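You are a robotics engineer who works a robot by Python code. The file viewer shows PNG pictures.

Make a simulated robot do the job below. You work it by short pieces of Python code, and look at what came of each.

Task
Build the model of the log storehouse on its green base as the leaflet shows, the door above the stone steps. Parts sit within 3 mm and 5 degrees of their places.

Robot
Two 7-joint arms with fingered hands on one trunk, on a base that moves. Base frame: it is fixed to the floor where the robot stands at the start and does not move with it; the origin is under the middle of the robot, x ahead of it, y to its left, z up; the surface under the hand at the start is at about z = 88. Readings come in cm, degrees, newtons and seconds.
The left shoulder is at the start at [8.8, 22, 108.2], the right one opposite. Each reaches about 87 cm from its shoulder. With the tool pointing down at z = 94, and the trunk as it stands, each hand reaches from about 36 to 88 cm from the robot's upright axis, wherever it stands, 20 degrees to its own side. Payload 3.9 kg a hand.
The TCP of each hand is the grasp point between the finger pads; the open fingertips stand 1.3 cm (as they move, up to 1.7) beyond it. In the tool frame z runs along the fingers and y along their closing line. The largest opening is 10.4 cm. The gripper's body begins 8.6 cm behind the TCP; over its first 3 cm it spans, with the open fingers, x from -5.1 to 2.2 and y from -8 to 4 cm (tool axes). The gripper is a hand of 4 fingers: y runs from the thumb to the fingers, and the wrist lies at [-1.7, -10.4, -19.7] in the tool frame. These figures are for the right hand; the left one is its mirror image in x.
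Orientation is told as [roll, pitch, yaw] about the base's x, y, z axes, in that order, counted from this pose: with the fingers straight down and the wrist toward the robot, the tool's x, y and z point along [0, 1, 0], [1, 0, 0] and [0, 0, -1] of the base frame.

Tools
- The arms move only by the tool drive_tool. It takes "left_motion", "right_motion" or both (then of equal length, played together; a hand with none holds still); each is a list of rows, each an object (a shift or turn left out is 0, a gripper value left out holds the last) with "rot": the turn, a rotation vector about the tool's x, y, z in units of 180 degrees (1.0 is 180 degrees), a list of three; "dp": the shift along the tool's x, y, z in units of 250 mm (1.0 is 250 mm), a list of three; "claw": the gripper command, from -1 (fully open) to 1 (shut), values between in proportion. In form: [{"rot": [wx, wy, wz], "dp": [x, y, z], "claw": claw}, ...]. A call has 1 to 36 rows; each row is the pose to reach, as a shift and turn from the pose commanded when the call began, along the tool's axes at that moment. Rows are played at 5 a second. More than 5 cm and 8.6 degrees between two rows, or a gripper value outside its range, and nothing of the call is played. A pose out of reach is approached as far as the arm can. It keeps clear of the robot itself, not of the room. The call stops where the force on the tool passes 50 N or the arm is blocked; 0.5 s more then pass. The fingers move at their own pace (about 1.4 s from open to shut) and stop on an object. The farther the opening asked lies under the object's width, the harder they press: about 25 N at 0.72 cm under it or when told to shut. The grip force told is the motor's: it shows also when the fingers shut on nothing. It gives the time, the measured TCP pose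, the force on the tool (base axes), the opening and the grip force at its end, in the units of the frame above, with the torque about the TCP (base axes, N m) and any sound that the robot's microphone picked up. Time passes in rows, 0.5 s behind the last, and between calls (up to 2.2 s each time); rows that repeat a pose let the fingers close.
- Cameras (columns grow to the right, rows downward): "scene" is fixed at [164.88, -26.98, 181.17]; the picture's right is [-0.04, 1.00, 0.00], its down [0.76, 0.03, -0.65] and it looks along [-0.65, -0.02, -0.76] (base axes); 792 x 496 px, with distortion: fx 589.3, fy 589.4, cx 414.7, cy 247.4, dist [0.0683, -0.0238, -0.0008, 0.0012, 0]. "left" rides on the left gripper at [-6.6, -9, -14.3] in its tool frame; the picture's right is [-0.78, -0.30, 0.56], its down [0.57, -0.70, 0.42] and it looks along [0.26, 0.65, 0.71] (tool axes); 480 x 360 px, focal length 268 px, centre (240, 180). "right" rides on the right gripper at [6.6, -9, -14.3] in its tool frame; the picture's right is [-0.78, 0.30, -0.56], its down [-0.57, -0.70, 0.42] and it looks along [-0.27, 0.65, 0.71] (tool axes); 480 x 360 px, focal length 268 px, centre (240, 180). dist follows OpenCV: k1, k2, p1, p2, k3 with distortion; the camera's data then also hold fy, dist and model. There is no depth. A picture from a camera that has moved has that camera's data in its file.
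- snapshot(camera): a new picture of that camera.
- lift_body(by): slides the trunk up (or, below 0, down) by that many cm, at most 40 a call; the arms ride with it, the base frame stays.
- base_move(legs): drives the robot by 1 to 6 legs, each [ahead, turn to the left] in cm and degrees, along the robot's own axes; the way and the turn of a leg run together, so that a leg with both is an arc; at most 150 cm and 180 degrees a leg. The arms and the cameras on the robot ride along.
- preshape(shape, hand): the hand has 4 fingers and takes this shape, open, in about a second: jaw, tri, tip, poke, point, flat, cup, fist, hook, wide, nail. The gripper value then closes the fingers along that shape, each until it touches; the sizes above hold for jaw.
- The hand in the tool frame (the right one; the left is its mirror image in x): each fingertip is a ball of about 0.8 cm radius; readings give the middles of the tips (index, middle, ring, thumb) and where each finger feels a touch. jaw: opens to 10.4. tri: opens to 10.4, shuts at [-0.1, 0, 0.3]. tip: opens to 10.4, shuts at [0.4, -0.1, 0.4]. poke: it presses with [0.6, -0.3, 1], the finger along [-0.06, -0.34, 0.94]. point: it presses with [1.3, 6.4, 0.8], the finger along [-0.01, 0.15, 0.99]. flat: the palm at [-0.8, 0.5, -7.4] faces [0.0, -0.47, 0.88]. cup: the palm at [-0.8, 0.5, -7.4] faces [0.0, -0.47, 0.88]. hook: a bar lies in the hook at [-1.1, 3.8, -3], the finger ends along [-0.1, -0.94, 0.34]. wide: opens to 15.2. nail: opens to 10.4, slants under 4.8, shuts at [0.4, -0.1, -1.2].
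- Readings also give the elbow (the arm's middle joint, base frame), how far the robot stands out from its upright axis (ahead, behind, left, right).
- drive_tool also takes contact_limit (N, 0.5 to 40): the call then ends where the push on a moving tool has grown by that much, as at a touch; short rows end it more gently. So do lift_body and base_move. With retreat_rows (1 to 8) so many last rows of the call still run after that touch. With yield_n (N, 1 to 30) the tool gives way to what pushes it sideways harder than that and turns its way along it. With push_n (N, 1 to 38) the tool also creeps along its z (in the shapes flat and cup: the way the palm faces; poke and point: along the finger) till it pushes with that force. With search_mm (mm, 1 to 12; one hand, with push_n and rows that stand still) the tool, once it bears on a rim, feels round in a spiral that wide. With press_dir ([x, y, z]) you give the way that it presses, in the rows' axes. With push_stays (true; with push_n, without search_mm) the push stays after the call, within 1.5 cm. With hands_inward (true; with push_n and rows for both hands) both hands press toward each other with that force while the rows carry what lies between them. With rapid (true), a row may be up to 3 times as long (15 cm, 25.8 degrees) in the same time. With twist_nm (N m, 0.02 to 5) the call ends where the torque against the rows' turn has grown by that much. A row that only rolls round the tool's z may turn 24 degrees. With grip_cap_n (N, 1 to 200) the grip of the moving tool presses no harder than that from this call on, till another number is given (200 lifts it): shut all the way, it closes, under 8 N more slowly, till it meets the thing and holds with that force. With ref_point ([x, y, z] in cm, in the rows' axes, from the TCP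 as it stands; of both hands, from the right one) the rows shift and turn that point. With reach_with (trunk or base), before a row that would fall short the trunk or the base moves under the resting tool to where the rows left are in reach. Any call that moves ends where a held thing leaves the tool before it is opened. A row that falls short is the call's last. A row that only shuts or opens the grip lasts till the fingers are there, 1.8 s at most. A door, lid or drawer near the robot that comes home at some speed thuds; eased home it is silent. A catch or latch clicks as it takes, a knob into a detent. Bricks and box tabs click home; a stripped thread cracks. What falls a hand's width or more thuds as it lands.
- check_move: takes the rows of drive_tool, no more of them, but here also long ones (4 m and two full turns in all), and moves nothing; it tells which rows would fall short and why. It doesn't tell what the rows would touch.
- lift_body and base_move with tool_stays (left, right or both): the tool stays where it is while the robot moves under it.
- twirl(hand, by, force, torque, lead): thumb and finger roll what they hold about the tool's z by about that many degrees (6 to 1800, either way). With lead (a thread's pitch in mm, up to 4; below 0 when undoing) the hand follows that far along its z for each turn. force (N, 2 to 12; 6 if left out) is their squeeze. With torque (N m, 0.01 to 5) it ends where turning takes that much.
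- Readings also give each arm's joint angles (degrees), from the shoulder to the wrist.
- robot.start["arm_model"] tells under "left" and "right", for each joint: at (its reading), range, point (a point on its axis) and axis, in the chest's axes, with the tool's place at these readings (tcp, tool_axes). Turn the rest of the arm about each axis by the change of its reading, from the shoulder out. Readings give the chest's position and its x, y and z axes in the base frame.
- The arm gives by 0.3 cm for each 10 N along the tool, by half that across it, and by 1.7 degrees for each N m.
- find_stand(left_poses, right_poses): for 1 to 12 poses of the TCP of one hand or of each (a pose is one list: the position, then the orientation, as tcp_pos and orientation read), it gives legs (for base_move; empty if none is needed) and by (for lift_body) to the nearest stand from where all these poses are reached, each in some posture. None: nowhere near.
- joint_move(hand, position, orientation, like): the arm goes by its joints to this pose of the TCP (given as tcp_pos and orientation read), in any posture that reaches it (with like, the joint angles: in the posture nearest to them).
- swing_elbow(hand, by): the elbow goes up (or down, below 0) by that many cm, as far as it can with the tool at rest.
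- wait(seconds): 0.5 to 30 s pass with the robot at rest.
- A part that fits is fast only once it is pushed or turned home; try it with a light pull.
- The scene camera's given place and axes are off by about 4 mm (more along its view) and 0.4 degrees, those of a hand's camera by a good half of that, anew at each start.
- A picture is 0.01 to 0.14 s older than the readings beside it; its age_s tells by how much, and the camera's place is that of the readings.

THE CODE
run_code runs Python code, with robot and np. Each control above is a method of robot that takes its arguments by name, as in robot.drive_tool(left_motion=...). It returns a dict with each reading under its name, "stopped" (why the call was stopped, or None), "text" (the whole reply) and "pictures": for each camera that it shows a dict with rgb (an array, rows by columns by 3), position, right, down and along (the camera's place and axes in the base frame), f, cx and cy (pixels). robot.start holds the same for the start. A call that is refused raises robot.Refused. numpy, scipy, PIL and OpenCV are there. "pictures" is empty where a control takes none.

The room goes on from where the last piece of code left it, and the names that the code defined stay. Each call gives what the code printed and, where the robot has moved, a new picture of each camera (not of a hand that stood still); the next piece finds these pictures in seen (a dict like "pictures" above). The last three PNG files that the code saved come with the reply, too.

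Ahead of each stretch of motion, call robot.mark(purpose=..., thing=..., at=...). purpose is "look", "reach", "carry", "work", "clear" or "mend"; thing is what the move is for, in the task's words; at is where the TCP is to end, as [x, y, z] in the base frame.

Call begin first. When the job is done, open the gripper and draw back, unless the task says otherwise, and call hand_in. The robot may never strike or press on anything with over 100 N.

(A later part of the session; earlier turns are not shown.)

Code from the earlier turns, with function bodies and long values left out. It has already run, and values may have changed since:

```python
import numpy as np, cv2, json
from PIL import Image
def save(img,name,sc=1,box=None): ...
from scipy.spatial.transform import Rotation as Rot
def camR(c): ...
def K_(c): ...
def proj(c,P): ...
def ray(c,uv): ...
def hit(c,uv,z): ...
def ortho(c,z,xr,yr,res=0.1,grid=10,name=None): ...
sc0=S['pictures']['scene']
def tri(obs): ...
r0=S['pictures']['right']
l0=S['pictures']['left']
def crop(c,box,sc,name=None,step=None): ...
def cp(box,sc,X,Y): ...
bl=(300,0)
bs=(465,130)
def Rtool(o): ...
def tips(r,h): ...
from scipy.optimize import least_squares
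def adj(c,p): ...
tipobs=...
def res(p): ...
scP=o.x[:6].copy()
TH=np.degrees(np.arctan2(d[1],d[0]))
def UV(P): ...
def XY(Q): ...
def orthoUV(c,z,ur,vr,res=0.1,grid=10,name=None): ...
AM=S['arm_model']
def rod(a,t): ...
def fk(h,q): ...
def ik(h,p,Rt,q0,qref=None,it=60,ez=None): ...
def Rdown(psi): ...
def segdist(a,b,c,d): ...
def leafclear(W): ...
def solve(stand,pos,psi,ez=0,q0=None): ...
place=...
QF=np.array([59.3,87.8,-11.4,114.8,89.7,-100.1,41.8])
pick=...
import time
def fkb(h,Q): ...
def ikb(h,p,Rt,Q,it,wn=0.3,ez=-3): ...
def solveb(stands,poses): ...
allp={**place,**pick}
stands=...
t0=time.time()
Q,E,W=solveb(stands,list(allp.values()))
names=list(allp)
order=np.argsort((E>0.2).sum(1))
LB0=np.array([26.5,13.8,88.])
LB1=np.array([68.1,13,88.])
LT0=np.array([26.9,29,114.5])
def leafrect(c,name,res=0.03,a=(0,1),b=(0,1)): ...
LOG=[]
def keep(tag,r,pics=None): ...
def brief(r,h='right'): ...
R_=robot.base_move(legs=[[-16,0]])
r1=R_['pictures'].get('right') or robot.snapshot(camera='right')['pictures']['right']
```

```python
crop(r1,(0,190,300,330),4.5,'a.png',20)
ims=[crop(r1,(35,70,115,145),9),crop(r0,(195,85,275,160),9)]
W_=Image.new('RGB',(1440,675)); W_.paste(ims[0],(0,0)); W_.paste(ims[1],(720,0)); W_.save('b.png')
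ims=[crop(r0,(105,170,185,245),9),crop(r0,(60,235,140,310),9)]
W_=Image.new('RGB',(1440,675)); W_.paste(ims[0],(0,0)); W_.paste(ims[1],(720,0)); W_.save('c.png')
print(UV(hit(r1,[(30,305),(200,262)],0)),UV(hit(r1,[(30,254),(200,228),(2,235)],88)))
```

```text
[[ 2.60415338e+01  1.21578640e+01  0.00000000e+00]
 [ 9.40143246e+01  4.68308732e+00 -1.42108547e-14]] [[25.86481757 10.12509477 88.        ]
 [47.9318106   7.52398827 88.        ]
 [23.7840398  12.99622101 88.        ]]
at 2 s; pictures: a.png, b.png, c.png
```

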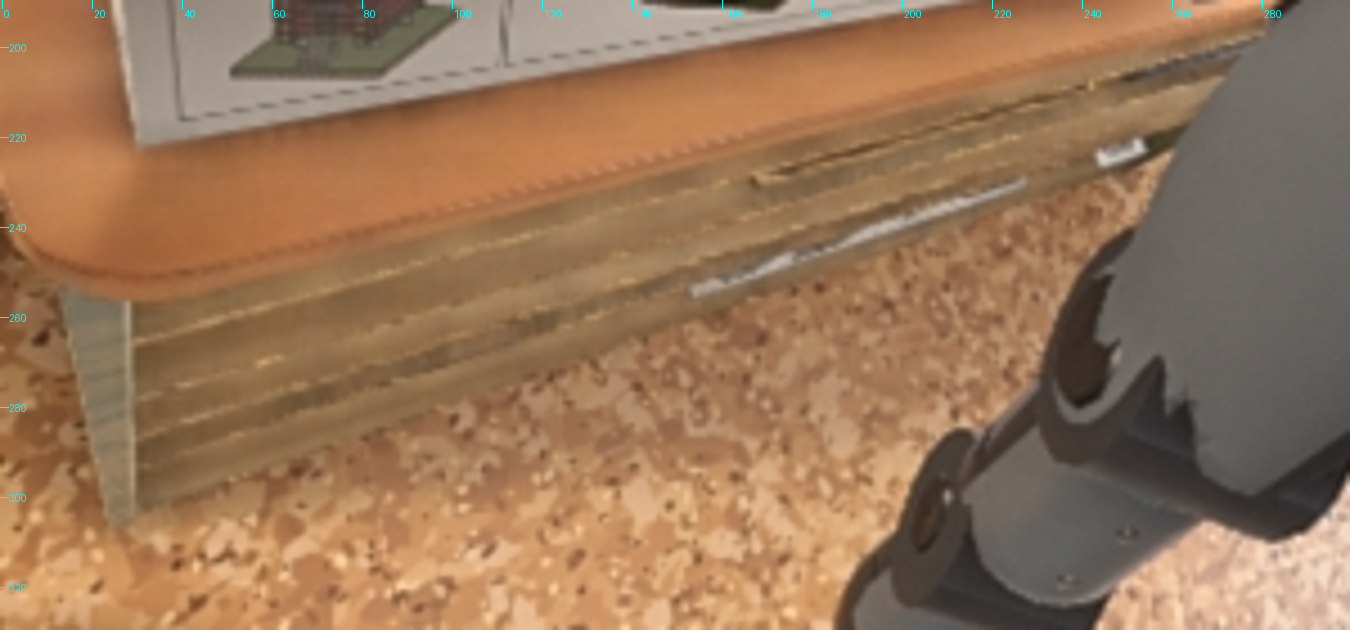

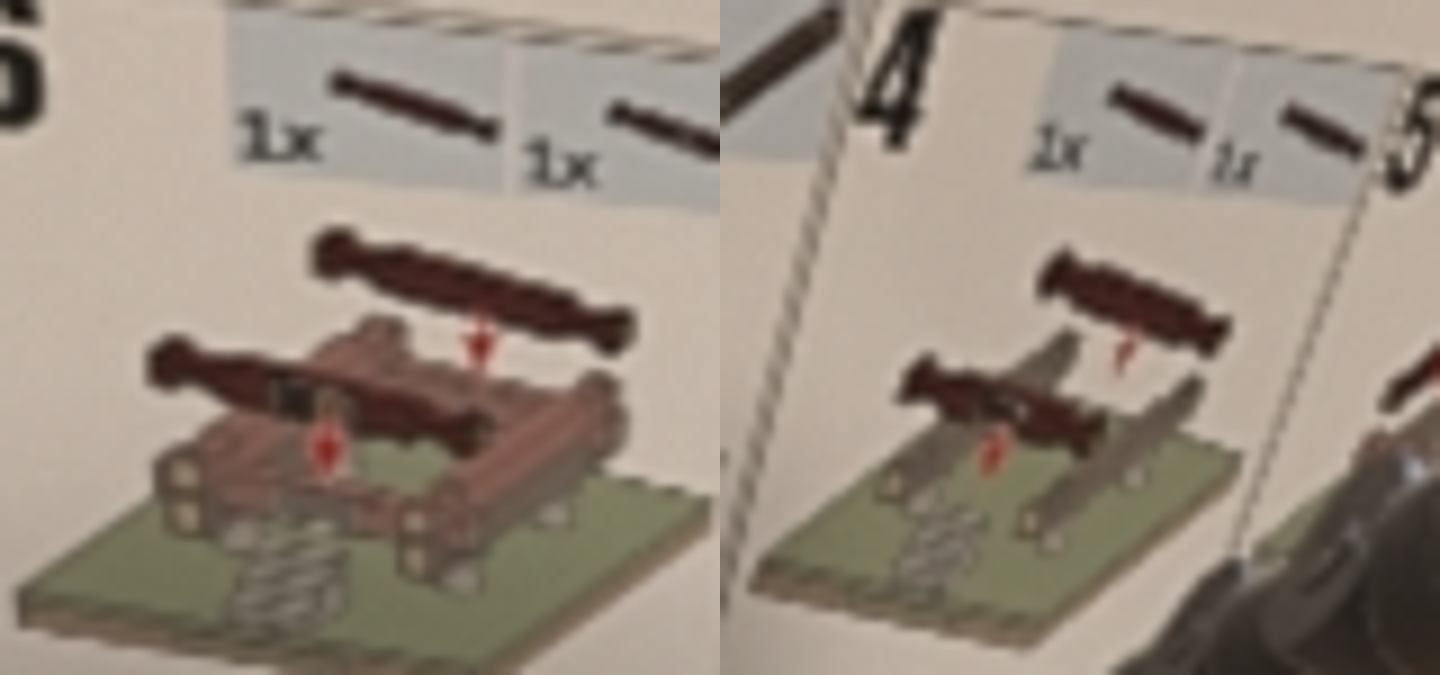

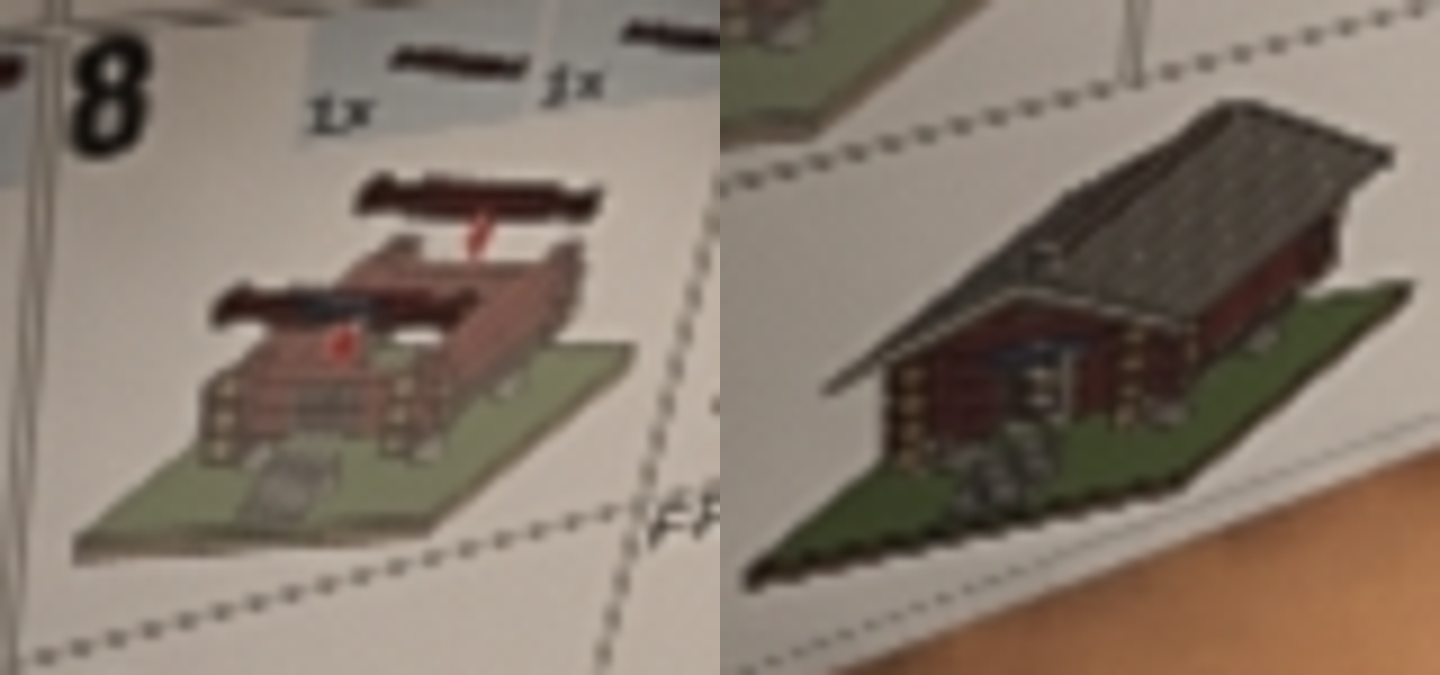

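```python
R_=robot.lift_body(by=27); brief(R_)
R_=robot.base_move(legs=[[-13,-54],[104,0]]); brief(R_); print(R_['stands out'])
keep('side',R_)
b=R_['robot x, y, heading']; print(UV([b[0],b[1],0]),b[2]-TH)
```

```text
t 6.0 stop None | uv [ 35.86   2.6  139.49] ori [0.1, 0.0, 0.0] psi 42.6 F [0.2, 0.0, -0.1] w 10.37 gf 0.1 
   q [59.5, 87.5, -11.3, 114.7, -90.4, 100.4, -138.2] elbow [ 35. -34. 140.] base [-16.4, 0.04, -0.0] chest [-15.95, -0.04, 134.13]
t 14.3 stop None | uv [116.5  -66.87 139.63] ori [-0.1, -0.1, -54.7] psi 347.9 F [-0.5, -0.1, 0.3] w 10.37 gf 0.0 
   q [59.6, 87.5, -11.3, 114.6, -90.4, 100.5, -138.2] elbow [ 87. -87. 141.] base [33.31, -79.45, -54.6] chest [33.27, -79.31, 134.1]
[63.1, 23.9, 53.1, 55.9]
[ 78.28329904 -35.96642449   0.        ] -12.022137714691645
at 14 s; pictures: scene, right, left
```

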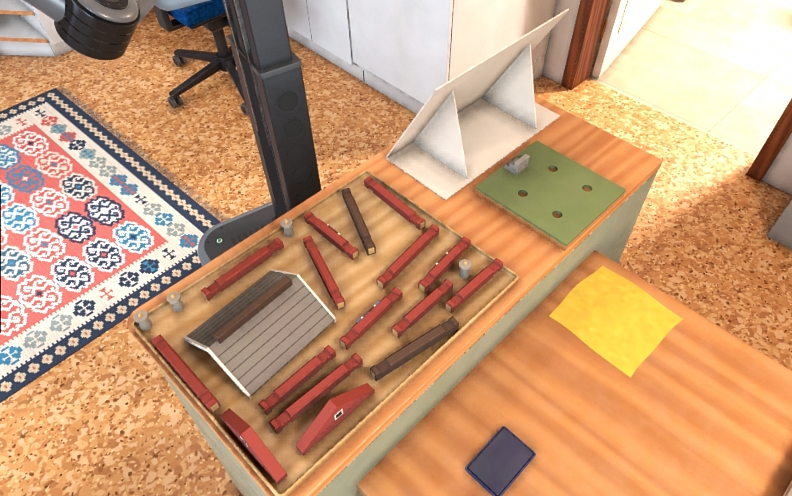

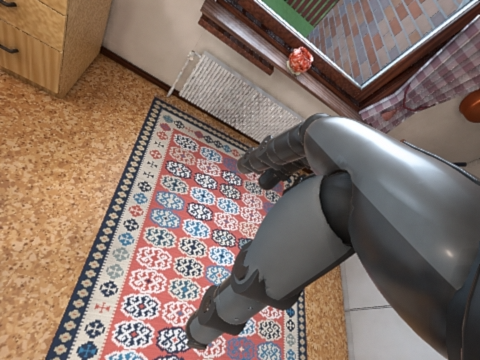

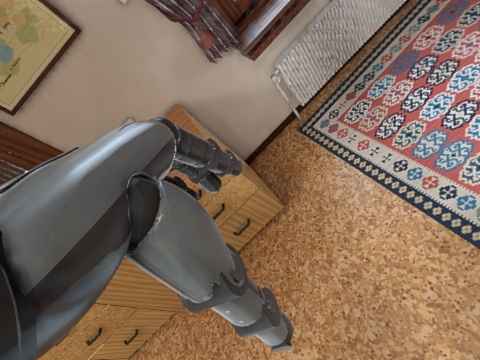

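```python
s1=adj(seen['scene'],scP)
crop(s1,(185,170,335,280),8,'a.png',10)
b=np.array(R_['chest position']); Rb=np.array(R_['chest axes']).T
for h in (20,25,30,35):
    P=hit(s1,[(272,203.5),(240,216),(215,226),(203,235),(198,245),(199,254),(204,262)],h)
    print(h,((P-b)@Rb)[:,:2].round(1).tolist())
```

```text
20 [[-9.2, -23.5], [3.4, -24.0], [13.0, -24.3], [18.2, -22.5], [21.4, -18.9], [22.6, -14.7], [22.4, -10.3]]
25 [[-7.9, -18.5], [4.4, -19.0], [13.6, -19.3], [18.7, -17.5], [21.7, -14.0], [22.9, -10.0], [22.7, -5.7]]
30 [[-6.5, -13.5], [5.3, -14.0], [14.2, -14.2], [19.1, -12.5], [22.1, -9.2], [23.2, -5.2], [23.1, -1.1]]
35 [[-5.2, -8.5], [6.2, -9.0], [14.9, -9.2], [19.6, -7.5], [22.5, -4.3], [23.5, -0.5], [23.4, 3.5]]
at 14 s; pictures: a.png
```

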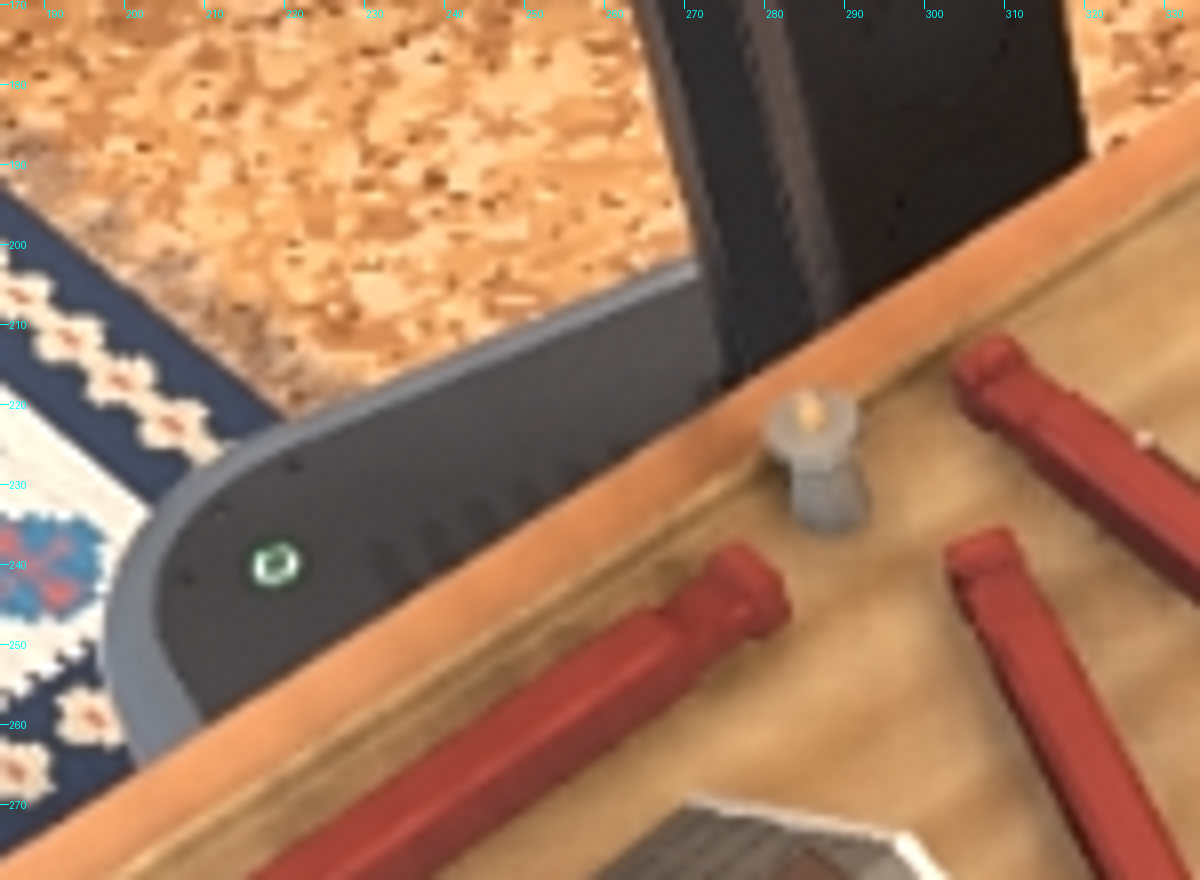

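```python
allp['pil2']=((99,15,92),90); allp['frontHi']=((51.6,41.5,108),270); allp['long2b']=((131.5,29,90),180)
stands=[(u,v,hd,zc) for u in (68,71,74,77) for v in (-22,) for hd in (125,132,140,148) for zc in (126,130,134)]
Q,E,W=solveb(stands,list(allp.values())); names=list(allp)
order=np.argsort((E>0.2).sum(1))
for i in order[:14]:
    j=names.index('front')
    print(stands[i],[names[j] for j in np.where(E[i]>0.2)[0]],'clear',[round(float(leafclear(W[i,j])),0) for j in range(5)],'front q',Q[i,j].round(0),'door3 q4',Q[i,names.index('door3'),3].round(0))
i=stands.index((74,-22,140,134))
for j,n in enumerate(names): print(n,Q[i,j].round(0),E[i,j].round(1),W[i,j,3].round(0))
```

```text
(68, -22, 125, 126) ['pil2', 'long2b'] clear [8.0, 14.0, 7.0, 7.0, 7.0] front q [  75.   35.  -69.   39.  115. -105. -125.] door3 q4 56.0
(71, -22, 132, 126) ['pil2', 'long2b'] clear [9.0, 15.0, 8.0, 8.0, 9.0] front q [  70.   45.  -67.   48.  116. -103. -121.] door3 q4 63.0
(71, -22, 140, 126) ['pil2', 'long2b'] clear [10.0, 15.0, 9.0, 9.0, 9.0] front q [  61.   61.  -61.   62.  118. -101. -116.] door3 q4 64.0
(71, -22, 132, 130) ['pil2', 'long2b'] clear [10.0, 15.0, 9.0, 9.0, 9.0] front q [  68.   40.  -66.   41.  112. -102. -125.] door3 q4 57.0
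(74, -22, 140, 130) ['pil2', 'long2b'] clear [11.0, 16.0, 10.0, 10.0, 10.0] front q [  62.   51.  -62.   49.  114. -100. -121.] door3 q4 63.0
(74, -22, 140, 134) ['pil2', 'long2b'] clear [11.0, 16.0, 11.0, 10.0, 10.0] front q [  61.   44.  -61.   40.  110.  -99. -126.] door3 q4 55.0
(71, -22, 125, 130) ['front', 'pil2', 'long2b'] clear [8.0, 15.0, 8.0, 8.0, 7.0] front q [  71.   22.  -50.   25.   92. -108. -130.] door3 q4 54.0
(71, -22, 132, 134) ['pil2', 'door3', 'long2b'] clear [10.0, 15.0, 10.0, 10.0, 9.0] front q [  67.   27.  -56.   21.   99. -103. -134.] door3 q4 48.0
(71, -22, 140, 130) ['pil2', 'door3', 'long2b'] clear [10.0, 15.0, 10.0, 9.0, 10.0] front q [  59.   57.  -61.   58.  115.  -99. -120.] door3 q4 58.0
(74, -22, 132, 126) ['pil2', 'sill1', 'long2b'] clear [9.0, 16.0, 7.0, 8.0, 9.0] front q [  74.   34.  -64.   32.  111. -106. -125.] door3 q4 67.0
(74, -22, 132, 130) ['front', 'pil2', 'long2b'] clear [9.0, 16.0, 8.0, 9.0, 8.0] front q [  68.   29.  -49.   27.   94. -107. -128.] door3 q4 61.0
(74, -22, 132, 134) ['front', 'pil2', 'long2b'] clear [10.0, 16.0, 9.0, 9.0, 9.0] front q [  66.   26.  -49.   25.   92. -104. -130.] door3 q4 53.0
(77, -22, 140, 130) ['pil2', 'long4', 'long2b'] clear [10.0, 16.0, 9.0, 9.0, 10.0] front q [  66.   41.  -61.   35.  110. -103. -124.] door3 q4 66.0
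(77, -22, 125, 130) ['front', 'pil2', 'frontHi'] clear [7.0, 15.0, 8.0, 7.0, 6.0] front q [  71.   21.  -50.   30.   92. -105. -123.] door3 q4 60.0
longL [ 44.  57. -48.  66.  96. -47. -39.] 0.0 [ 82.  28. 125.]
longR [ 25.  70. -34.  80.  99. -48. -43.] 0.0 [ 91.  26. 125.]
front [  61.   44.  -61.   40.  110.  -99. -126.] 0.0 [ 72.  27. 127.]
back [ 47.  60. -66.  73.  39. -61.  90.] 0.0 [ 82.  28. 126.]
pilBL [ 45.  57. -60.  64.  73. -33.   8.] 0.0 [ 81.  28. 124.]
roof [-51.   7.  62. 114.  59. -60. -18.] 0.0 [103. -13. 116.]
pil1 [-16.  71.   4.  77. 111. -60. -73.] 0.0 [102.  19. 125.]
pil2 [-63. -20.  23. 141.  29. -43. -11.] 14.0 [ 92. -24. 118.]
pil3 [-50.  -4.  78. 102.  72. -64. -45.] 0.0 [ 99. -17. 115.]
pil4 [-50.   6.  83.  86.  76. -67. -52.] 0.0 [103. -13. 116.]
sill1 [-57.  14.  28. 131.  65. -59. -49.] 0.0 [105. -12. 118.]
sill2 [-38.  64.   8.  85.  33. -36.  65.] 0.0 [108.  12. 124.]
door1 [  24.   74.  -46.   63.  108.  -96. -149.] 0.0 [ 92.  26. 126.]
door3 [   1.   78.  -28.   55.  103.  -97. -168.] 0.0 [ 99.  23. 127.]
door2 [-56.  21.  37. 121.  85. -75. -79.] 0.0 [107.  -9. 119.]
long1 [-54.  48.  14. 129.  74. -45. -46.] 0.0 [111.   2. 123.]
long2 [-48.  28.  45.  81.  17. -70.  91.] 0.0 [107.  -4. 117.]
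long3 [-42.  49.  36.  70.  71. -36.  -6.] 0.0 [109.   6. 121.]
long4 [-58. -18.  54. 125.  55. -51. -27.] 0.0 [ 94. -22. 117.]
gab1 [-32.  58.  32.  56.  77. -39. -12.] 0.0 [107.  12. 122.]
gab2 [-17.  61.  21.  32.  33. -62.  88.] 0.0 [103.  17. 121.]
frontHi [  67.   58.  -63.   58.  119. -104. -114.] 0.0 [ 76.  29. 133.]
long2b [ -42.   57.   60.   29.   91. -102. -134.] 7.6 [109.   9. 125.]
at 14 s; pictures: none, as the robot has not moved
```

```python
near={'pil2_180':((99,15,92),180),'pil2_135':((99,15,92),135),'pil2_90':((99,15,92),90),'pil3_135':((125,15,92),135),'pil3_90':((125,15,92),90),'sill1':((87.5,24,90),155),'sill1Hi':((87.5,24,102),155),'door2':((93.5,23,90),180),'door2Hi':((93.5,23,102),180),'long1':((78.5,25,90),177),'long1Hi':((78.5,25,102),177),'long4':((111,17,90),90),'long4Hi':((111,17,102),90),'roof':((116,29,96),93),'roofHi':((116,29,112),93),'pil1':((82,48.7,92),180),'long2b':((131.5,29,90),180)}
stands=[(73,-22,hd,131) for hd in (80,95,111,125,138)]
Q,E,W=solveb(stands,list(near.values()))
for j,n in enumerate(near): print(n,[ (round(float(E[i,j]),1),int(Q[i,j,0]),int(Q[i,j,3])) for i in range(len(stands))])
```

```text
pil2_180 [(0.0, 24, 119), (0.0, -18, 126), (0.0, -51, 131), (0.0, -57, 132), (0.0, -59, 129)]
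pil2_135 [(0.0, 6, 132), (0.0, -40, 137), (1.3, -57, 141), (1.6, -58, 141), (0.0, -60, 139)]
pil2_90 [(0.0, 9, 135), (0.0, -35, 139), (2.7, -63, 141), (7.2, -63, 141), (9.3, -63, 141)]
pil3_135 [(0.0, -6, 97), (0.0, -39, 100), (0.0, -49, 100), (0.0, -52, 94), (0.0, -53, 84)]
pil3_90 [(0.0, -24, 113), (0.0, -48, 117), (0.0, -52, 117), (0.0, -51, 112), (0.0, -50, 104)]
sill1 [(0.0, 48, 113), (0.0, 20, 123), (0.0, -26, 130), (0.0, -53, 133), (0.0, -56, 135)]
sill1Hi [(0.0, 48, 124), (0.0, 13, 135), (1.2, -38, 141), (6.8, -53, 141), (8.0, -56, 141)]
door2 [(0.0, 45, 104), (0.0, 16, 115), (0.0, -30, 121), (0.0, -51, 124), (0.0, -55, 124)]
door2Hi [(0.0, 45, 114), (0.0, 9, 124), (0.0, -38, 131), (0.0, -51, 135), (0.0, -56, 135)]
long1 [(0.0, 61, 101), (0.0, 43, 114), (0.0, 9, 125), (0.0, -33, 130), (0.0, -53, 132)]
long1Hi [(0.0, 62, 112), (0.0, 42, 125), (0.0, 0, 135), (0.4, -42, 141), (4.9, -53, 141)]
long4 [(0.0, -6, 123), (0.0, -46, 127), (0.0, -56, 132), (0.0, -56, 132), (0.0, -56, 128)]
long4Hi [(0.0, -20, 137), (3.5, -49, 141), (8.2, -54, 141), (6.4, -53, 141), (0.7, -51, 141)]
roof [(0.0, 22, 108), (0.0, -25, 114), (0.0, -48, 119), (0.0, -51, 119), (0.0, -50, 115)]
roofHi [(0.0, 21, 117), (0.0, -27, 123), (0.0, -44, 127), (0.0, -49, 127), (0.0, -51, 123)]
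pil1 [(7.2, 75, 9), (0.7, 68, 16), (0.0, 43, 62), (0.0, 16, 75), (0.0, -15, 80)]
long2b [(6.0, 54, 24), (3.3, 39, 22), (2.9, 6, 30), (4.6, -23, 32), (7.2, -42, 29)]
at 14 s; pictures: none, as the robot has not moved
```

```python
def pose(r,h='right'): return np.array(r[h+'_tcp_pos'],float),Rtool(r[h+'_orientation'])
def eul(R): return Rot.from_matrix(R@Rtool([0,0,0]).T).as_euler('xyz',degrees=True)
# pose over the tray as it will be at the final stand, expressed from the robot as it stands now
st=(73,-22,138,134.1); tgt=np.array([96,42,112.]); psi=165
Q,E,W=solveb([st],[(tgt,psi)]); print(Q[0,0].round(0),E)
rel=Rot.from_euler('z',-st[2],degrees=True).apply(tgt-[st[0],st[1],0])
b=np.array(R_['chest position']); hd=np.degrees(np.arctan2(R_['chest axes'][0][1],R_['chest axes'][0][0]))
pw=Rot.from_euler('z',hd,degrees=True).apply(rel)+[b[0],b[1],0]; print(rel,UV(pw),hd)
robot.mark(purpose='reach',thing='first pillar',at=list(XY(tgt)))
R_=robot.joint_move(hand='right',position=list(pw),orientation=[0,0,hd+psi-st[2]],like=[float(x) for x in Q[0,0]]); brief(R_)
```

```text
[-44.  55.  60. 103. 102. -86. -52.] [[4.31481843e-14]]
[ 25.73202782 -62.95127278 112.        ] [  90.11641045 -102.83831241  112.        ] -54.68411121448315
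t 19.3 stop None | uv [  90.1  -102.75  111.94] ori [0.1, 0.0, -27.7] psi 14.9 F [-0.4, -0.8, 0.2] w 10.38 gf 0.1 
   q [-42.3, 53.3, 60.2, 103.3, 99.9, -87.4, -52.1] elbow [ 61. -79. 124.] base [33.31, -79.44, -54.5] chest [33.37, -79.33, 134.36]
at 19 s; pictures: scene, right
```

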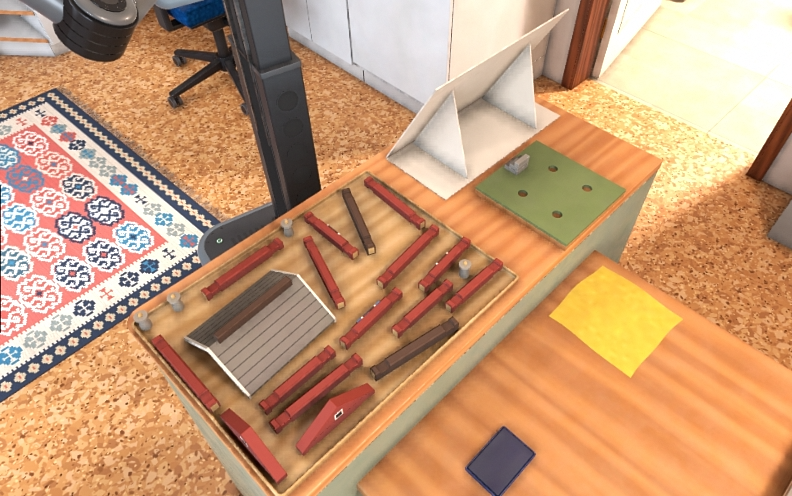

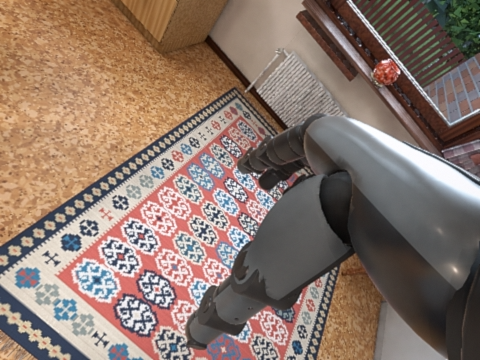

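```python
R_=robot.base_move(legs=[[0,96],[15.5,54]]); brief(R_); print(R_['stands out'])
b=R_['chest position']; print(UV(b),np.degrees(np.arctan2(R_['chest axes'][0][1],R_['chest axes'][0][0]))-TH)
keep('stand',R_)
save(R_['pictures']['right']['rgb'],'a.png',3)
```

```text
t 26.9 stop None | uv [ 93.72  42.68 111.94] ori [0.0, 0.0, 124.1] psi 166.7 F [-0.1, -0.8, 0.2] w 10.38 gf 0.1 
   q [-42.2, 53.2, 60.0, 103.3, 99.7, -87.4, -52.3] elbow [108.   8. 124.] base [38.4, -64.95, 97.4] chest [38.53, -65.03, 134.55]
[63.2, 23.8, 53.1, 74.5]
[ 72.37064117 -21.81632637 134.55      ] 139.67161101854404
Traceback (most recent call last):
  File "code17", line 5, in <module>
    save(R_['pictures']['right']['rgb'],'a.png',3)
         ~~~~~~~~~~~~~~^^^^^^^^^
KeyError: 'right'
at 27 s; pictures: scene, right, left
```

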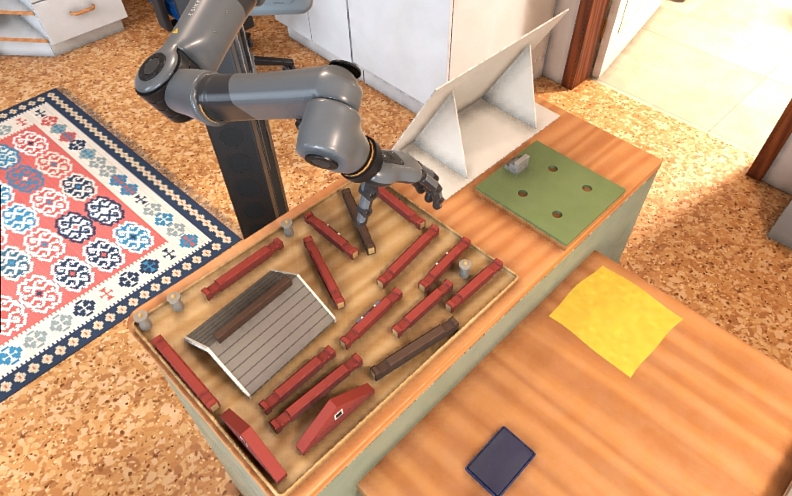

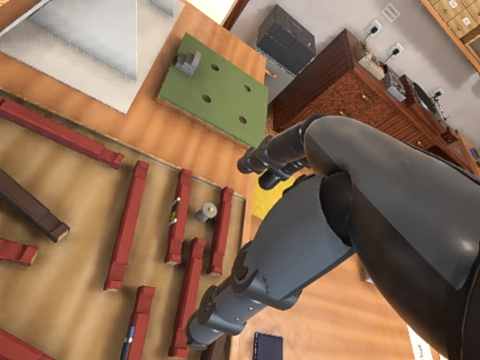

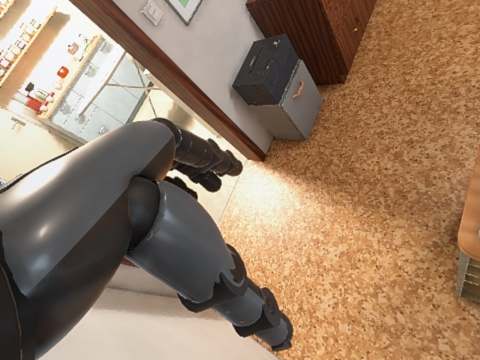

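```python
def snap(cam,n=3):
    rs=[robot.snapshot(camera=cam) for i in range(n)]
    c=dict(rs[-1]['pictures'][cam]); c['rgb']=np.mean([r['pictures'][cam]['rgb'].astype(float) for r in rs],0).round().astype(np.uint8)
    return c
SH={}
def shots(tag,r,n=2,scene=True):
    d={'r':snap('right',n),'read':r}
    if scene: d['s']=snap('scene',n)
    SH[tag]=d; return d
rr=robot.snapshot(camera='right'); print(rr.keys(), rr['text'])
d=shots('stand',R_)
crop(d['r'],(90,140,260,310),7,'a.png',10)
crop(d['r'],(150,20,285,160),8,'b.png',10)
crop(d['r'],(0,80,240,360),4,'c.png',20)
```

```text
dict_keys(['stopped', 'text', 'taken', 'pictures']) taken
at 27 s; pictures: a.png, b.png, c.png
```

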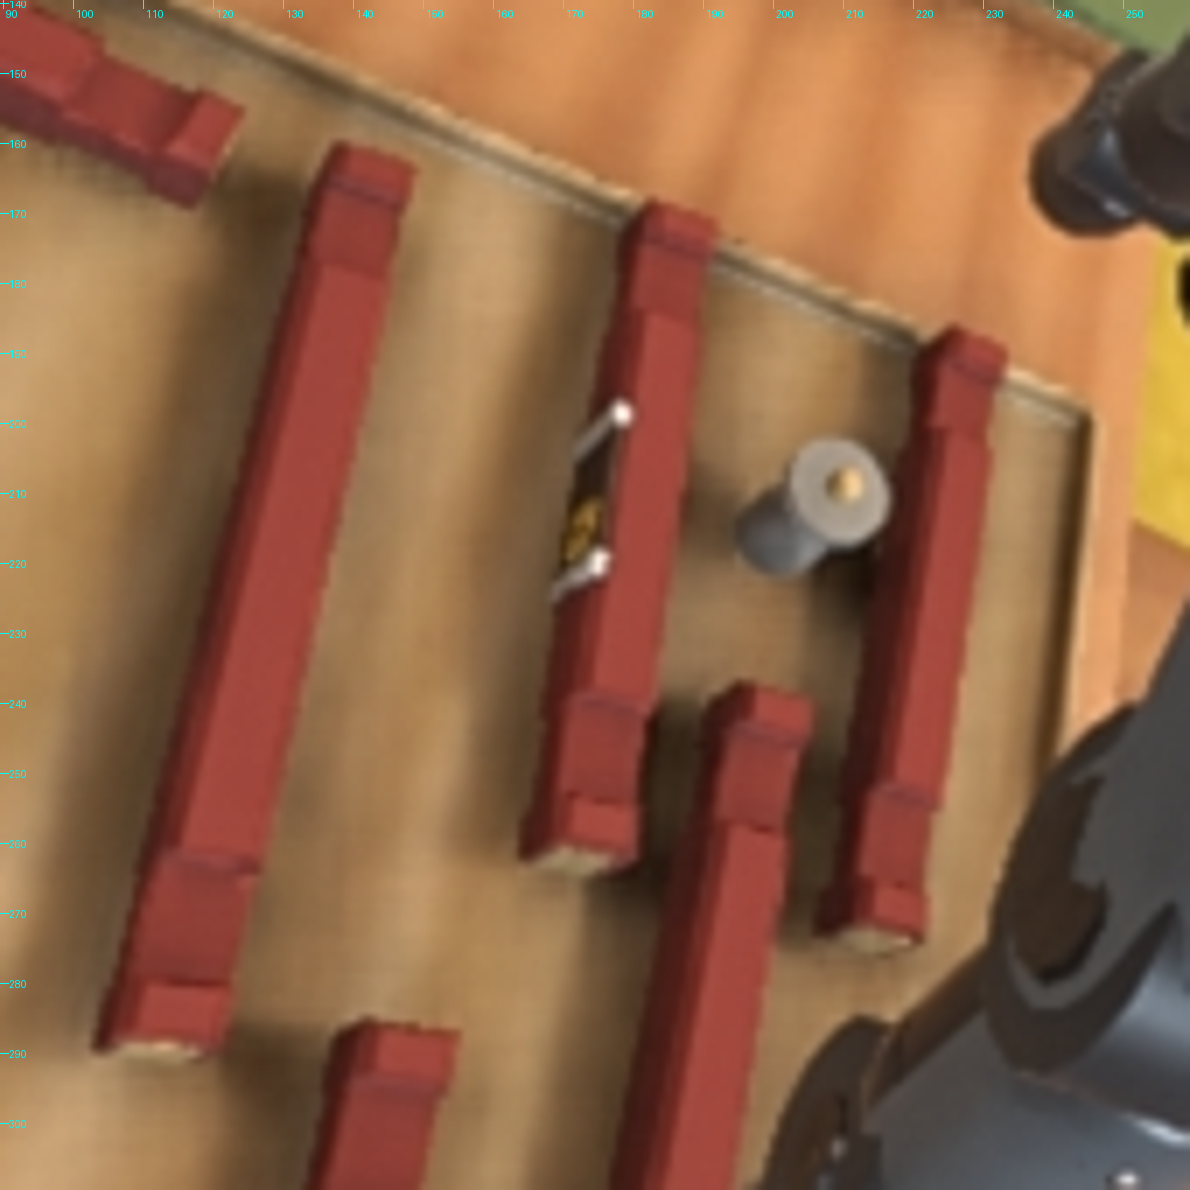

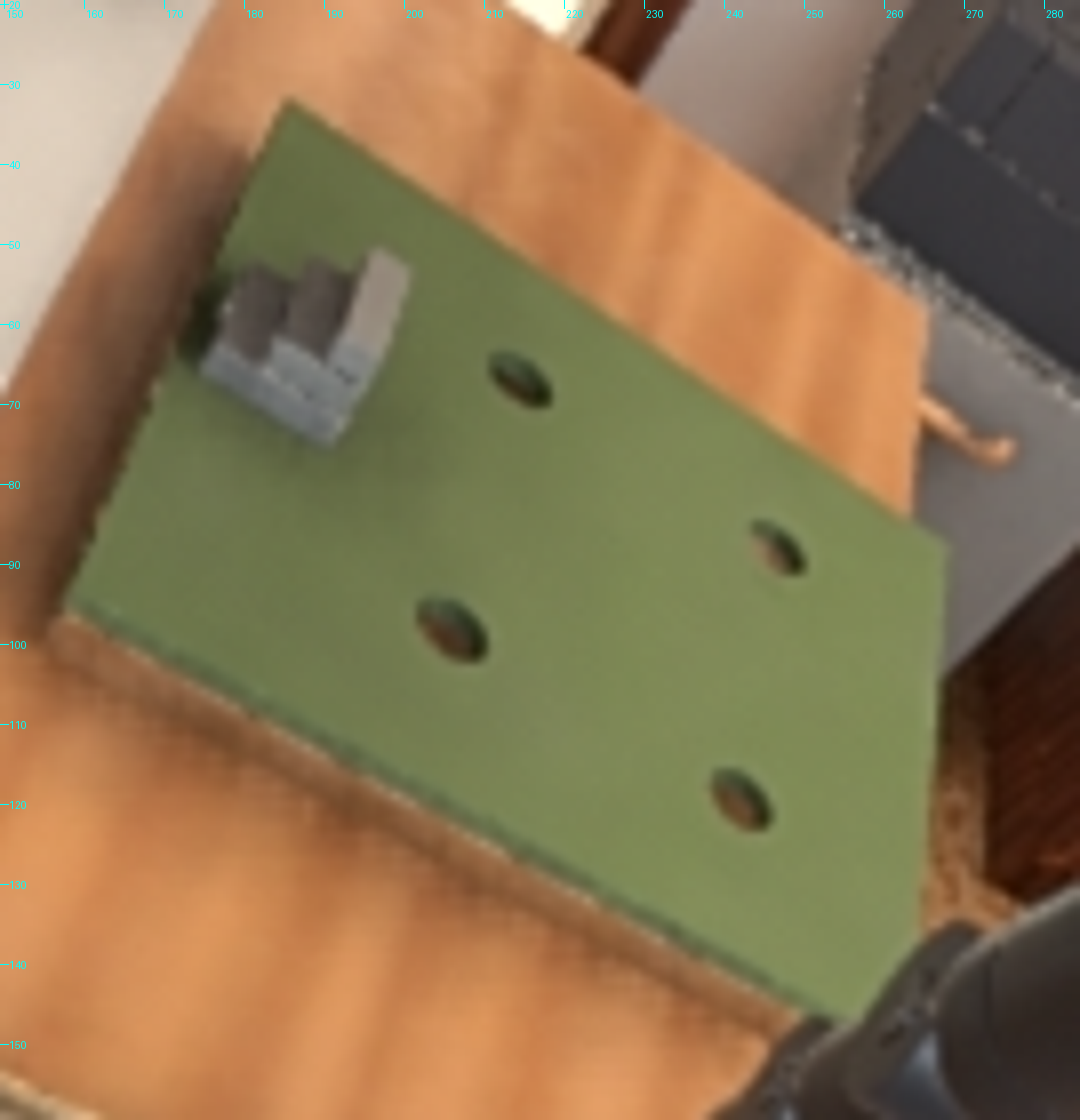

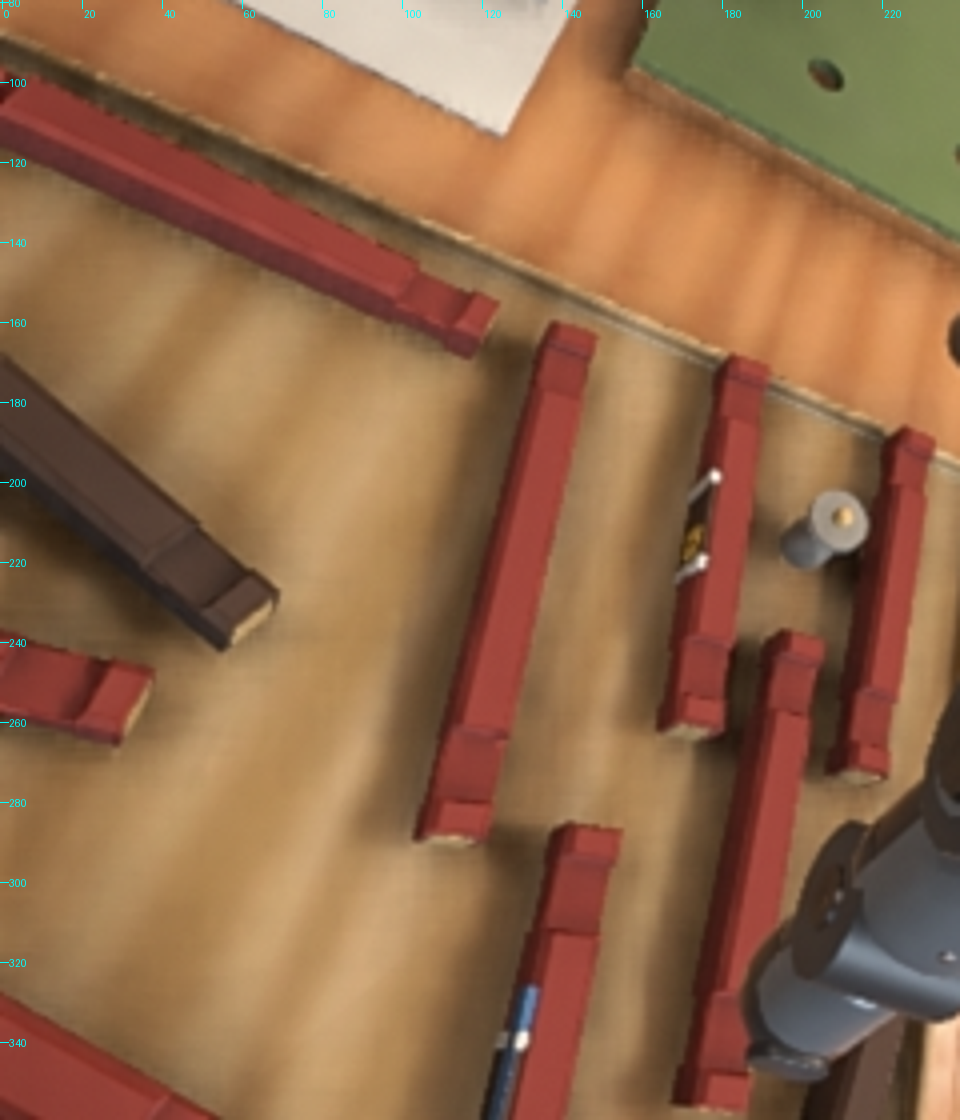

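```python
from scipy.ndimage import map_coordinates, gaussian_filter
def samp(img,uv):
    return np.stack([map_coordinates(img[...,k],[uv[...,1],uv[...,0]],order=1,mode='nearest') for k in range(img.shape[2])],-1)
def upimg(c):
    if '_up' not in c: c['_up']=cv2.resize(np.asarray(c['rgb']).astype(np.float32),None,fx=2,fy=2,interpolation=cv2.INTER_CUBIC)
    return c['_up']
def edgesearch(c,p,n,rng=2.5,sig=None,minc=4):
    s=np.arange(-rng-.5,rng+.51,0.125); t=np.c_[-n[:,1],n[:,0]]
    I=sum(samp(upimg(c),(p[:,None]+s[None,:,None]*n[:,None]+k*t[:,None])*2+.5) for k in(-.6,0,.6))/3
    G=np.linalg.norm(I[:,8:]-I[:,:-8],axis=2); sm=s[4:-4]
    Wt=G*np.exp(-.5*(sm/(sig or rng))**2)
    j=Wt.argmax(1); ar=np.arange(len(p))
    for _ in range(6):
        jl=np.clip(j-1,0,len(sm)-1); jr=np.clip(j+1,0,len(sm)-1)
        j=np.where(G[ar,jl]>G[ar,j],jl,np.where(G[ar,jr]>G[ar,j],jr,j))
    ok=(j>0)&(j<len(sm)-1)&(G[ar,j]>minc)
    w=np.clip(G-0.75*G[ar,j][:,None],0,None)*(np.abs(sm[None]-sm[j][:,None])<0.8)
    off=(w*sm).sum(1)/np.maximum(w.sum(1),1e-6)
    H,Wd=c['rgb'].shape[:2]; ok&=(p[:,0]>3)&(p[:,0]<Wd-4)&(p[:,1]>3)&(p[:,1]<H-4)
    return off,ok,G[ar,j]
def projN(c,P,T):
    p=proj(c,XY(P)); t=proj(c,XY(P+0.02*T))-p; t/=np.linalg.norm(t,axis=1,keepdims=True)+1e-12
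    return p,np.c_[t[:,1],-t[:,0]]
def circle(cen,r,n=40,a0=0,a1=360):
    a=np.radians(np.linspace(a0,a1,n,endpoint=False)); z=np.zeros(n)
    return np.asarray(cen)+r*np.c_[np.cos(a),np.sin(a),z],np.c_[-np.sin(a),np.cos(a),z]
def fitcircle(c,cen,r,fixr=False,rngs=(3,2,1.5,1.2),a0=0,a1=360):
    x=np.array([cen[0],cen[1],r],float); z=cen[2]
    for rg in rngs:
        P,T=circle([x[0],x[1],z],x[2],40,a0,a1); p,n=projN(c,P,T); off,ok,g=edgesearch(c,p,n,rg); q=p+off[:,None]*n
        def f(y):
            pp=proj(c,XY(circle([y[0],y[1],z],y[2],40,a0,a1)[0])); return np.r_[((pp-q)*n).sum(1)[ok],(y[2]-r)/(0.005 if fixr else 0.3)]
        o=least_squares(f,x,loss='cauchy',f_scale=0.3); x=o.x
    return x,np.median(np.abs(o.fun)),proj(c,XY([x[0],x[1],z]))
HOLES={'FL':(46.1,44.28),'FR':(57.11,44.28),'BL':(46.13,53.29),'BR':(57.16,53.29)}
rS=SH['stand']['r']; sS=SH['stand']['s']
init={'FL':cp((150,20),8,520,380),'FR':cp((150,20),8,452,631),'BL':cp((150,20),8,778,548),'BR':cp((150,20),8,742,800)}
OBS=[]  # (camera key, raw camera, point name, pixel, sigma)
for k,(u,v) in HOLES.items():
    x,m,px=fitcircle(adj(sS,scP),(u,v,90.22),1.1); print(k,'scene',x.round(2),round(m,2)); OBS.append(('s',sS,k,px,.2))
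    x,m,px=fitcircle(l0,UV(hit(l0,proj(l0,XY([u,v,90.22])),90.22)),1.1); print('   left',x.round(2),round(m,2)); OBS.append(('l',l0,k,px,.25))
    x,m,px=fitcircle(rS,UV(hit(rS,init[k],90.22)),1.1); print('   right',x.round(2),round(m,2)); OBS.append(('r',rS,k,px,.25))
crop(sS,(405,225,525,325),10,'a.png',10)
```

```text
FL scene [46.04 44.23  1.05] 0.08
   left [46.06 44.32  1.03] 0.09
   right [45.61 44.2   1.  ] 0.05
FR scene [57.06 44.26  1.05] 0.05
   left [57.08 44.34  1.02] 0.06
   right [56.69 44.3   1.01] 0.05
BL scene [46.08 53.29  1.05] 0.06
   left [46.04 53.31  1.02] 0.05
   right [45.56 53.25  0.98] 0.1
BR scene [57.04 53.27  1.05] 0.02
   left [57.06 53.34  1.02] 0.06
   right [56.65 53.33  1.  ] 0.05
at 27 s; pictures: a.png
```

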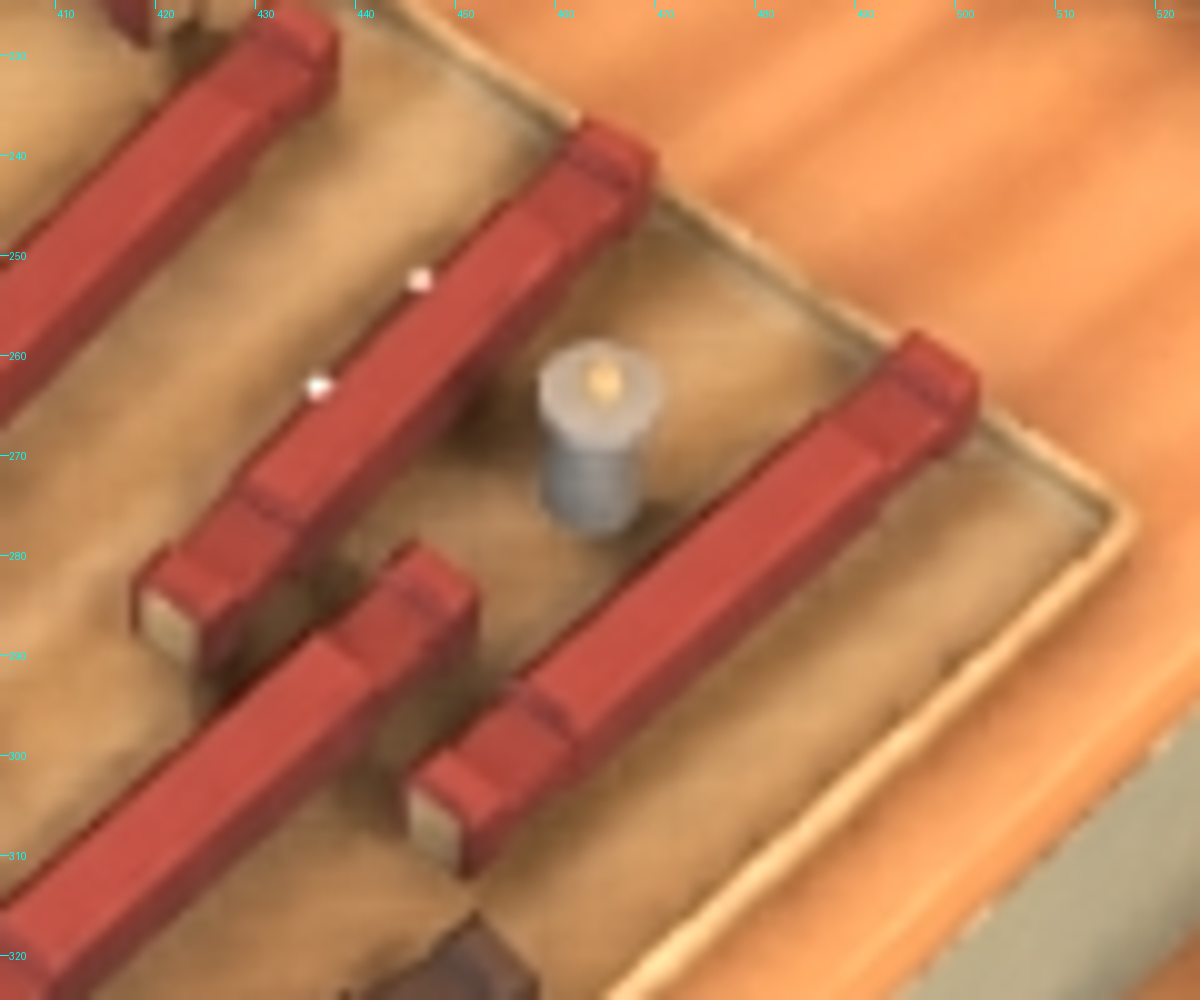

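```python
def blob(c,px,r=3,fn=None):
    img=np.asarray(c['rgb']).astype(float); x,y=px
    for _ in range(3):
        xi,yi=int(round(x)),int(round(y)); sub=img[yi-r:yi+r+1,xi-r:xi+r+1]; g=fn(sub) if fn else sub.min(2)
        w=np.clip(g-(g.max()+np.median(g))/2*0.9,0,None); Y,X=np.mgrid[yi-r:yi+r+1,xi-r:xi+r+1]
        x,y=(w*X).sum()/w.sum(),(w*Y).sum()/w.sum()
    return np.array([x,y])
def add(key,c,name,px,sig): OBS.append((key,c,name,np.array(px,float),sig))
add('s',sS,'dotA',blob(sS,cp((405,225),10,420,280)),.3); add('r',rS,'dotA',blob(rS,cp((90,140),7,622,413)),.3)
add('s',sS,'dotB',blob(sS,cp((405,225),10,318,386)),.3); add('r',rS,'dotB',blob(rS,cp((90,140),7,599,563)),.3)
add('s',sS,'trayBL',cp((405,225),10,1125,517),.7); add('r',rS,'trayBL',cp((90,140),7,1088,415),.7)
add('s',sS,'cBL',cp(bs,7,1128,420),.5); add('r',rS,'cBL',cp((150,20),8,950,544),.5); add('l',l0,'cBL',cp(bl,4,132,665),.5)
add('s',sS,'cBR',cp(bs,7,709,806),.5); add('l',l0,'cBR',cp(bl,4,231,225),.5)
add('s',sS,'cFL',cp(bs,7,500,70),.5); add('r',rS,'cFL',cp((150,20),8,287,96),.5)
add('s',sS,'cFR',cp(bs,7,70,403),.5); add('r',rS,'cFR',cp((150,20),8,63,598),.7)
add('s',sS,'leafTR',(370+264/4-.5,358/4-.5),.7); add('r',r0,'leafTR',(1312/4-.5,300/4-.5),.7)
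add('s',sS,'leafBR',(370+302/4-.5,798/4-.5),.7); add('r',rS,'leafBR',cp((0,80),4,505,138),.7)
# pillar cap by circle fit at an assumed height, then its middle as a point
X,_=tri([(adj(sS,scP),cp((405,225),10,600,396)),(rS,cp((90,140),7,839,493))]); Xu=UV(X); print(Xu)
x,m,px=fitcircle(adj(sS,scP),UV(hit(adj(sS,scP),cp((405,225),10,600,396),Xu[2])),1.15,rngs=(1.5,1.2,1)); print(x,m); add('s',sS,'cap1',px,.3)
x,m,px=fitcircle(rS,UV(hit(rS,cp((90,140),7,839,493),Xu[2])),1.15,rngs=(1.5,1.2,1)); print(x,m); add('r',rS,'cap1',px,.3)
TIPOBS=[(sc0,P,uv,.8) for P,uv in tipobs]
CAL={'s':scP.copy(),'r':np.zeros(6),'l':np.zeros(6)}; PT={}; HP=np.array([51.6,48.8,90.22,0.])
SGN={'FL':(-1,-1),'FR':(1,-1),'BL':(-1,1),'BR':(1,1)}
def holepos(k,hp=None):
    hp=HP if hp is None else hp; a=np.radians(hp[3]); du,dv=5.5*SGN[k][0],4.5*SGN[k][1]
    return np.array([hp[0]+du*np.cos(a)-dv*np.sin(a),hp[1]+du*np.sin(a)+dv*np.cos(a),hp[2]])
def C(key,c): 
    upimg(c); return adj(c,CAL[key])
def BA(show=True):
    global HP
    names=sorted({o[2] for o in OBS}-set(SGN)); names=[n for n in names if sum(o[2]==n for o in OBS)>1]
    shotsid=sorted({id(o[1]) for o in OBS if o[0]!='s'})
    for n in names:
        if n not in PT: PT[n]=UV(tri([(adj(o[1],CAL[o[0]]),o[3]) for o in OBS if o[2]==n])[0])
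    groups={}
    for o in OBS:
        if o[2] in names or o[2] in SGN: groups.setdefault((o[0],id(o[1]) if o[0]!='s' else 0),[]).append(o)
    x0=np.r_[CAL['s'],CAL['r'],CAL['l'],HP,np.concatenate([PT[n] for n in names]),np.zeros(6*len(shotsid))]
    n0=22+3*len(names)
    def f(x,det=False):
        cal={'s':x[:6],'r':x[6:12],'l':x[12:18]}; pt={n:x[22+3*i:25+3*i] for i,n in enumerate(names)}
        for k in SGN: pt[k]=holepos(k,x[18:22])
        e=x[n0:].reshape(-1,6)
        r=[x[:3]/[.4,.4,.8],x[3:6]/.4,x[6:9]/[.22,.22,.4],x[9:12]/.25,x[12:15]/[.22,.22,.4],x[15:18]/.25,(e[:,:3]/.045).ravel(),(e[:,3:]/.07).ravel()]
        cs=adj(sc0,cal['s'])
        r+=[(proj(cs,P)-uv)/sg for c,P,uv,sg in TIPOBS]
        r.append(np.array([pt[n][2]-x[20] for n in('cBL','cBR','cFL','cFR')])/.03)
        out=[]
        for (k,i),os_ in groups.items():
            c=cs if k=='s' else adj(os_[0][1],cal[k]+e[shotsid.index(i)])
            d=proj(c,XY(np.array([pt[o[2]] for o in os_])))-np.array([o[3] for o in os_])
            r.append((d/np.array([o[4] for o in os_])[:,None]).ravel()); out+=[(k,o[2],dd.round(1).tolist()) for o,dd in zip(os_,d) if np.abs(dd).max()>2.5*o[4]]
        return out if det else np.concatenate(r)
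    o=least_squares(f,x0,loss='soft_l1',f_scale=2); x=o.x
    sd=np.sqrt(np.diag(np.linalg.inv(o.jac.T@o.jac)))
    CAL['s'],CAL['r'],CAL['l'],HP=x[:6],x[6:12],x[12:18],x[18:22]
    for i,n in enumerate(names): PT[n]=x[22+3*i:25+3*i]
    if show:
        print('cost',round(o.cost,1),'n',len(o.fun)-len(x)); 
        for i,k in enumerate('srl'): print(k,CAL[k].round(2),'+-',sd[6*i:6*i+6].round(2))
        print('house',HP.round(2),'+-',sd[18:22].round(2)); print('outliers',f(x,True))
BA(); print({k:v.round(2).tolist() for k,v in PT.items()})
```

```text
[81.6705284  49.13039376 91.87      ]
[81.75236398 49.09861405  1.22222475] 0.15862842003103442
[81.43149499 49.19741929  1.2261812 ] 0.08782028995894992
cost 7.5 n 50
s [ 0.31  0.05  0.54  0.34 -0.24 -0.12] +- [0.34 0.32 0.29 0.15 0.15 0.11]
r [-0.02  0.06 -0.02  0.15  0.02 -0.15] +- [0.15 0.15 0.21 0.16 0.17 0.18]
l [-0.01 -0.04 -0.1  -0.06  0.06 -0.08] +- [0.14 0.18 0.16 0.18 0.18 0.17]
house [5.158e+01 4.880e+01 9.031e+01 6.000e-02] +- [0.15 0.09 0.14 0.16]
outliers []
{'cBL': [40.62, 59.52, 90.3], 'cBR': [62.59, 59.58, 90.29], 'cFL': [40.66, 35.62, 90.31], 'cFR': [62.93, 35.66, 90.3], 'cap1': [81.69, 49.14, 91.95], 'dotA': [81.36, 44.22, 90.91], 'dotB': [84.77, 44.59, 90.86], 'leafBR': [68.91, 32.49, 88.59], 'leafTR': [68.29, 28.05, 114.41], 'trayBL': [75.06, 57.1, 89.04]}
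at 27 s; pictures: none, as the robot has not moved
```

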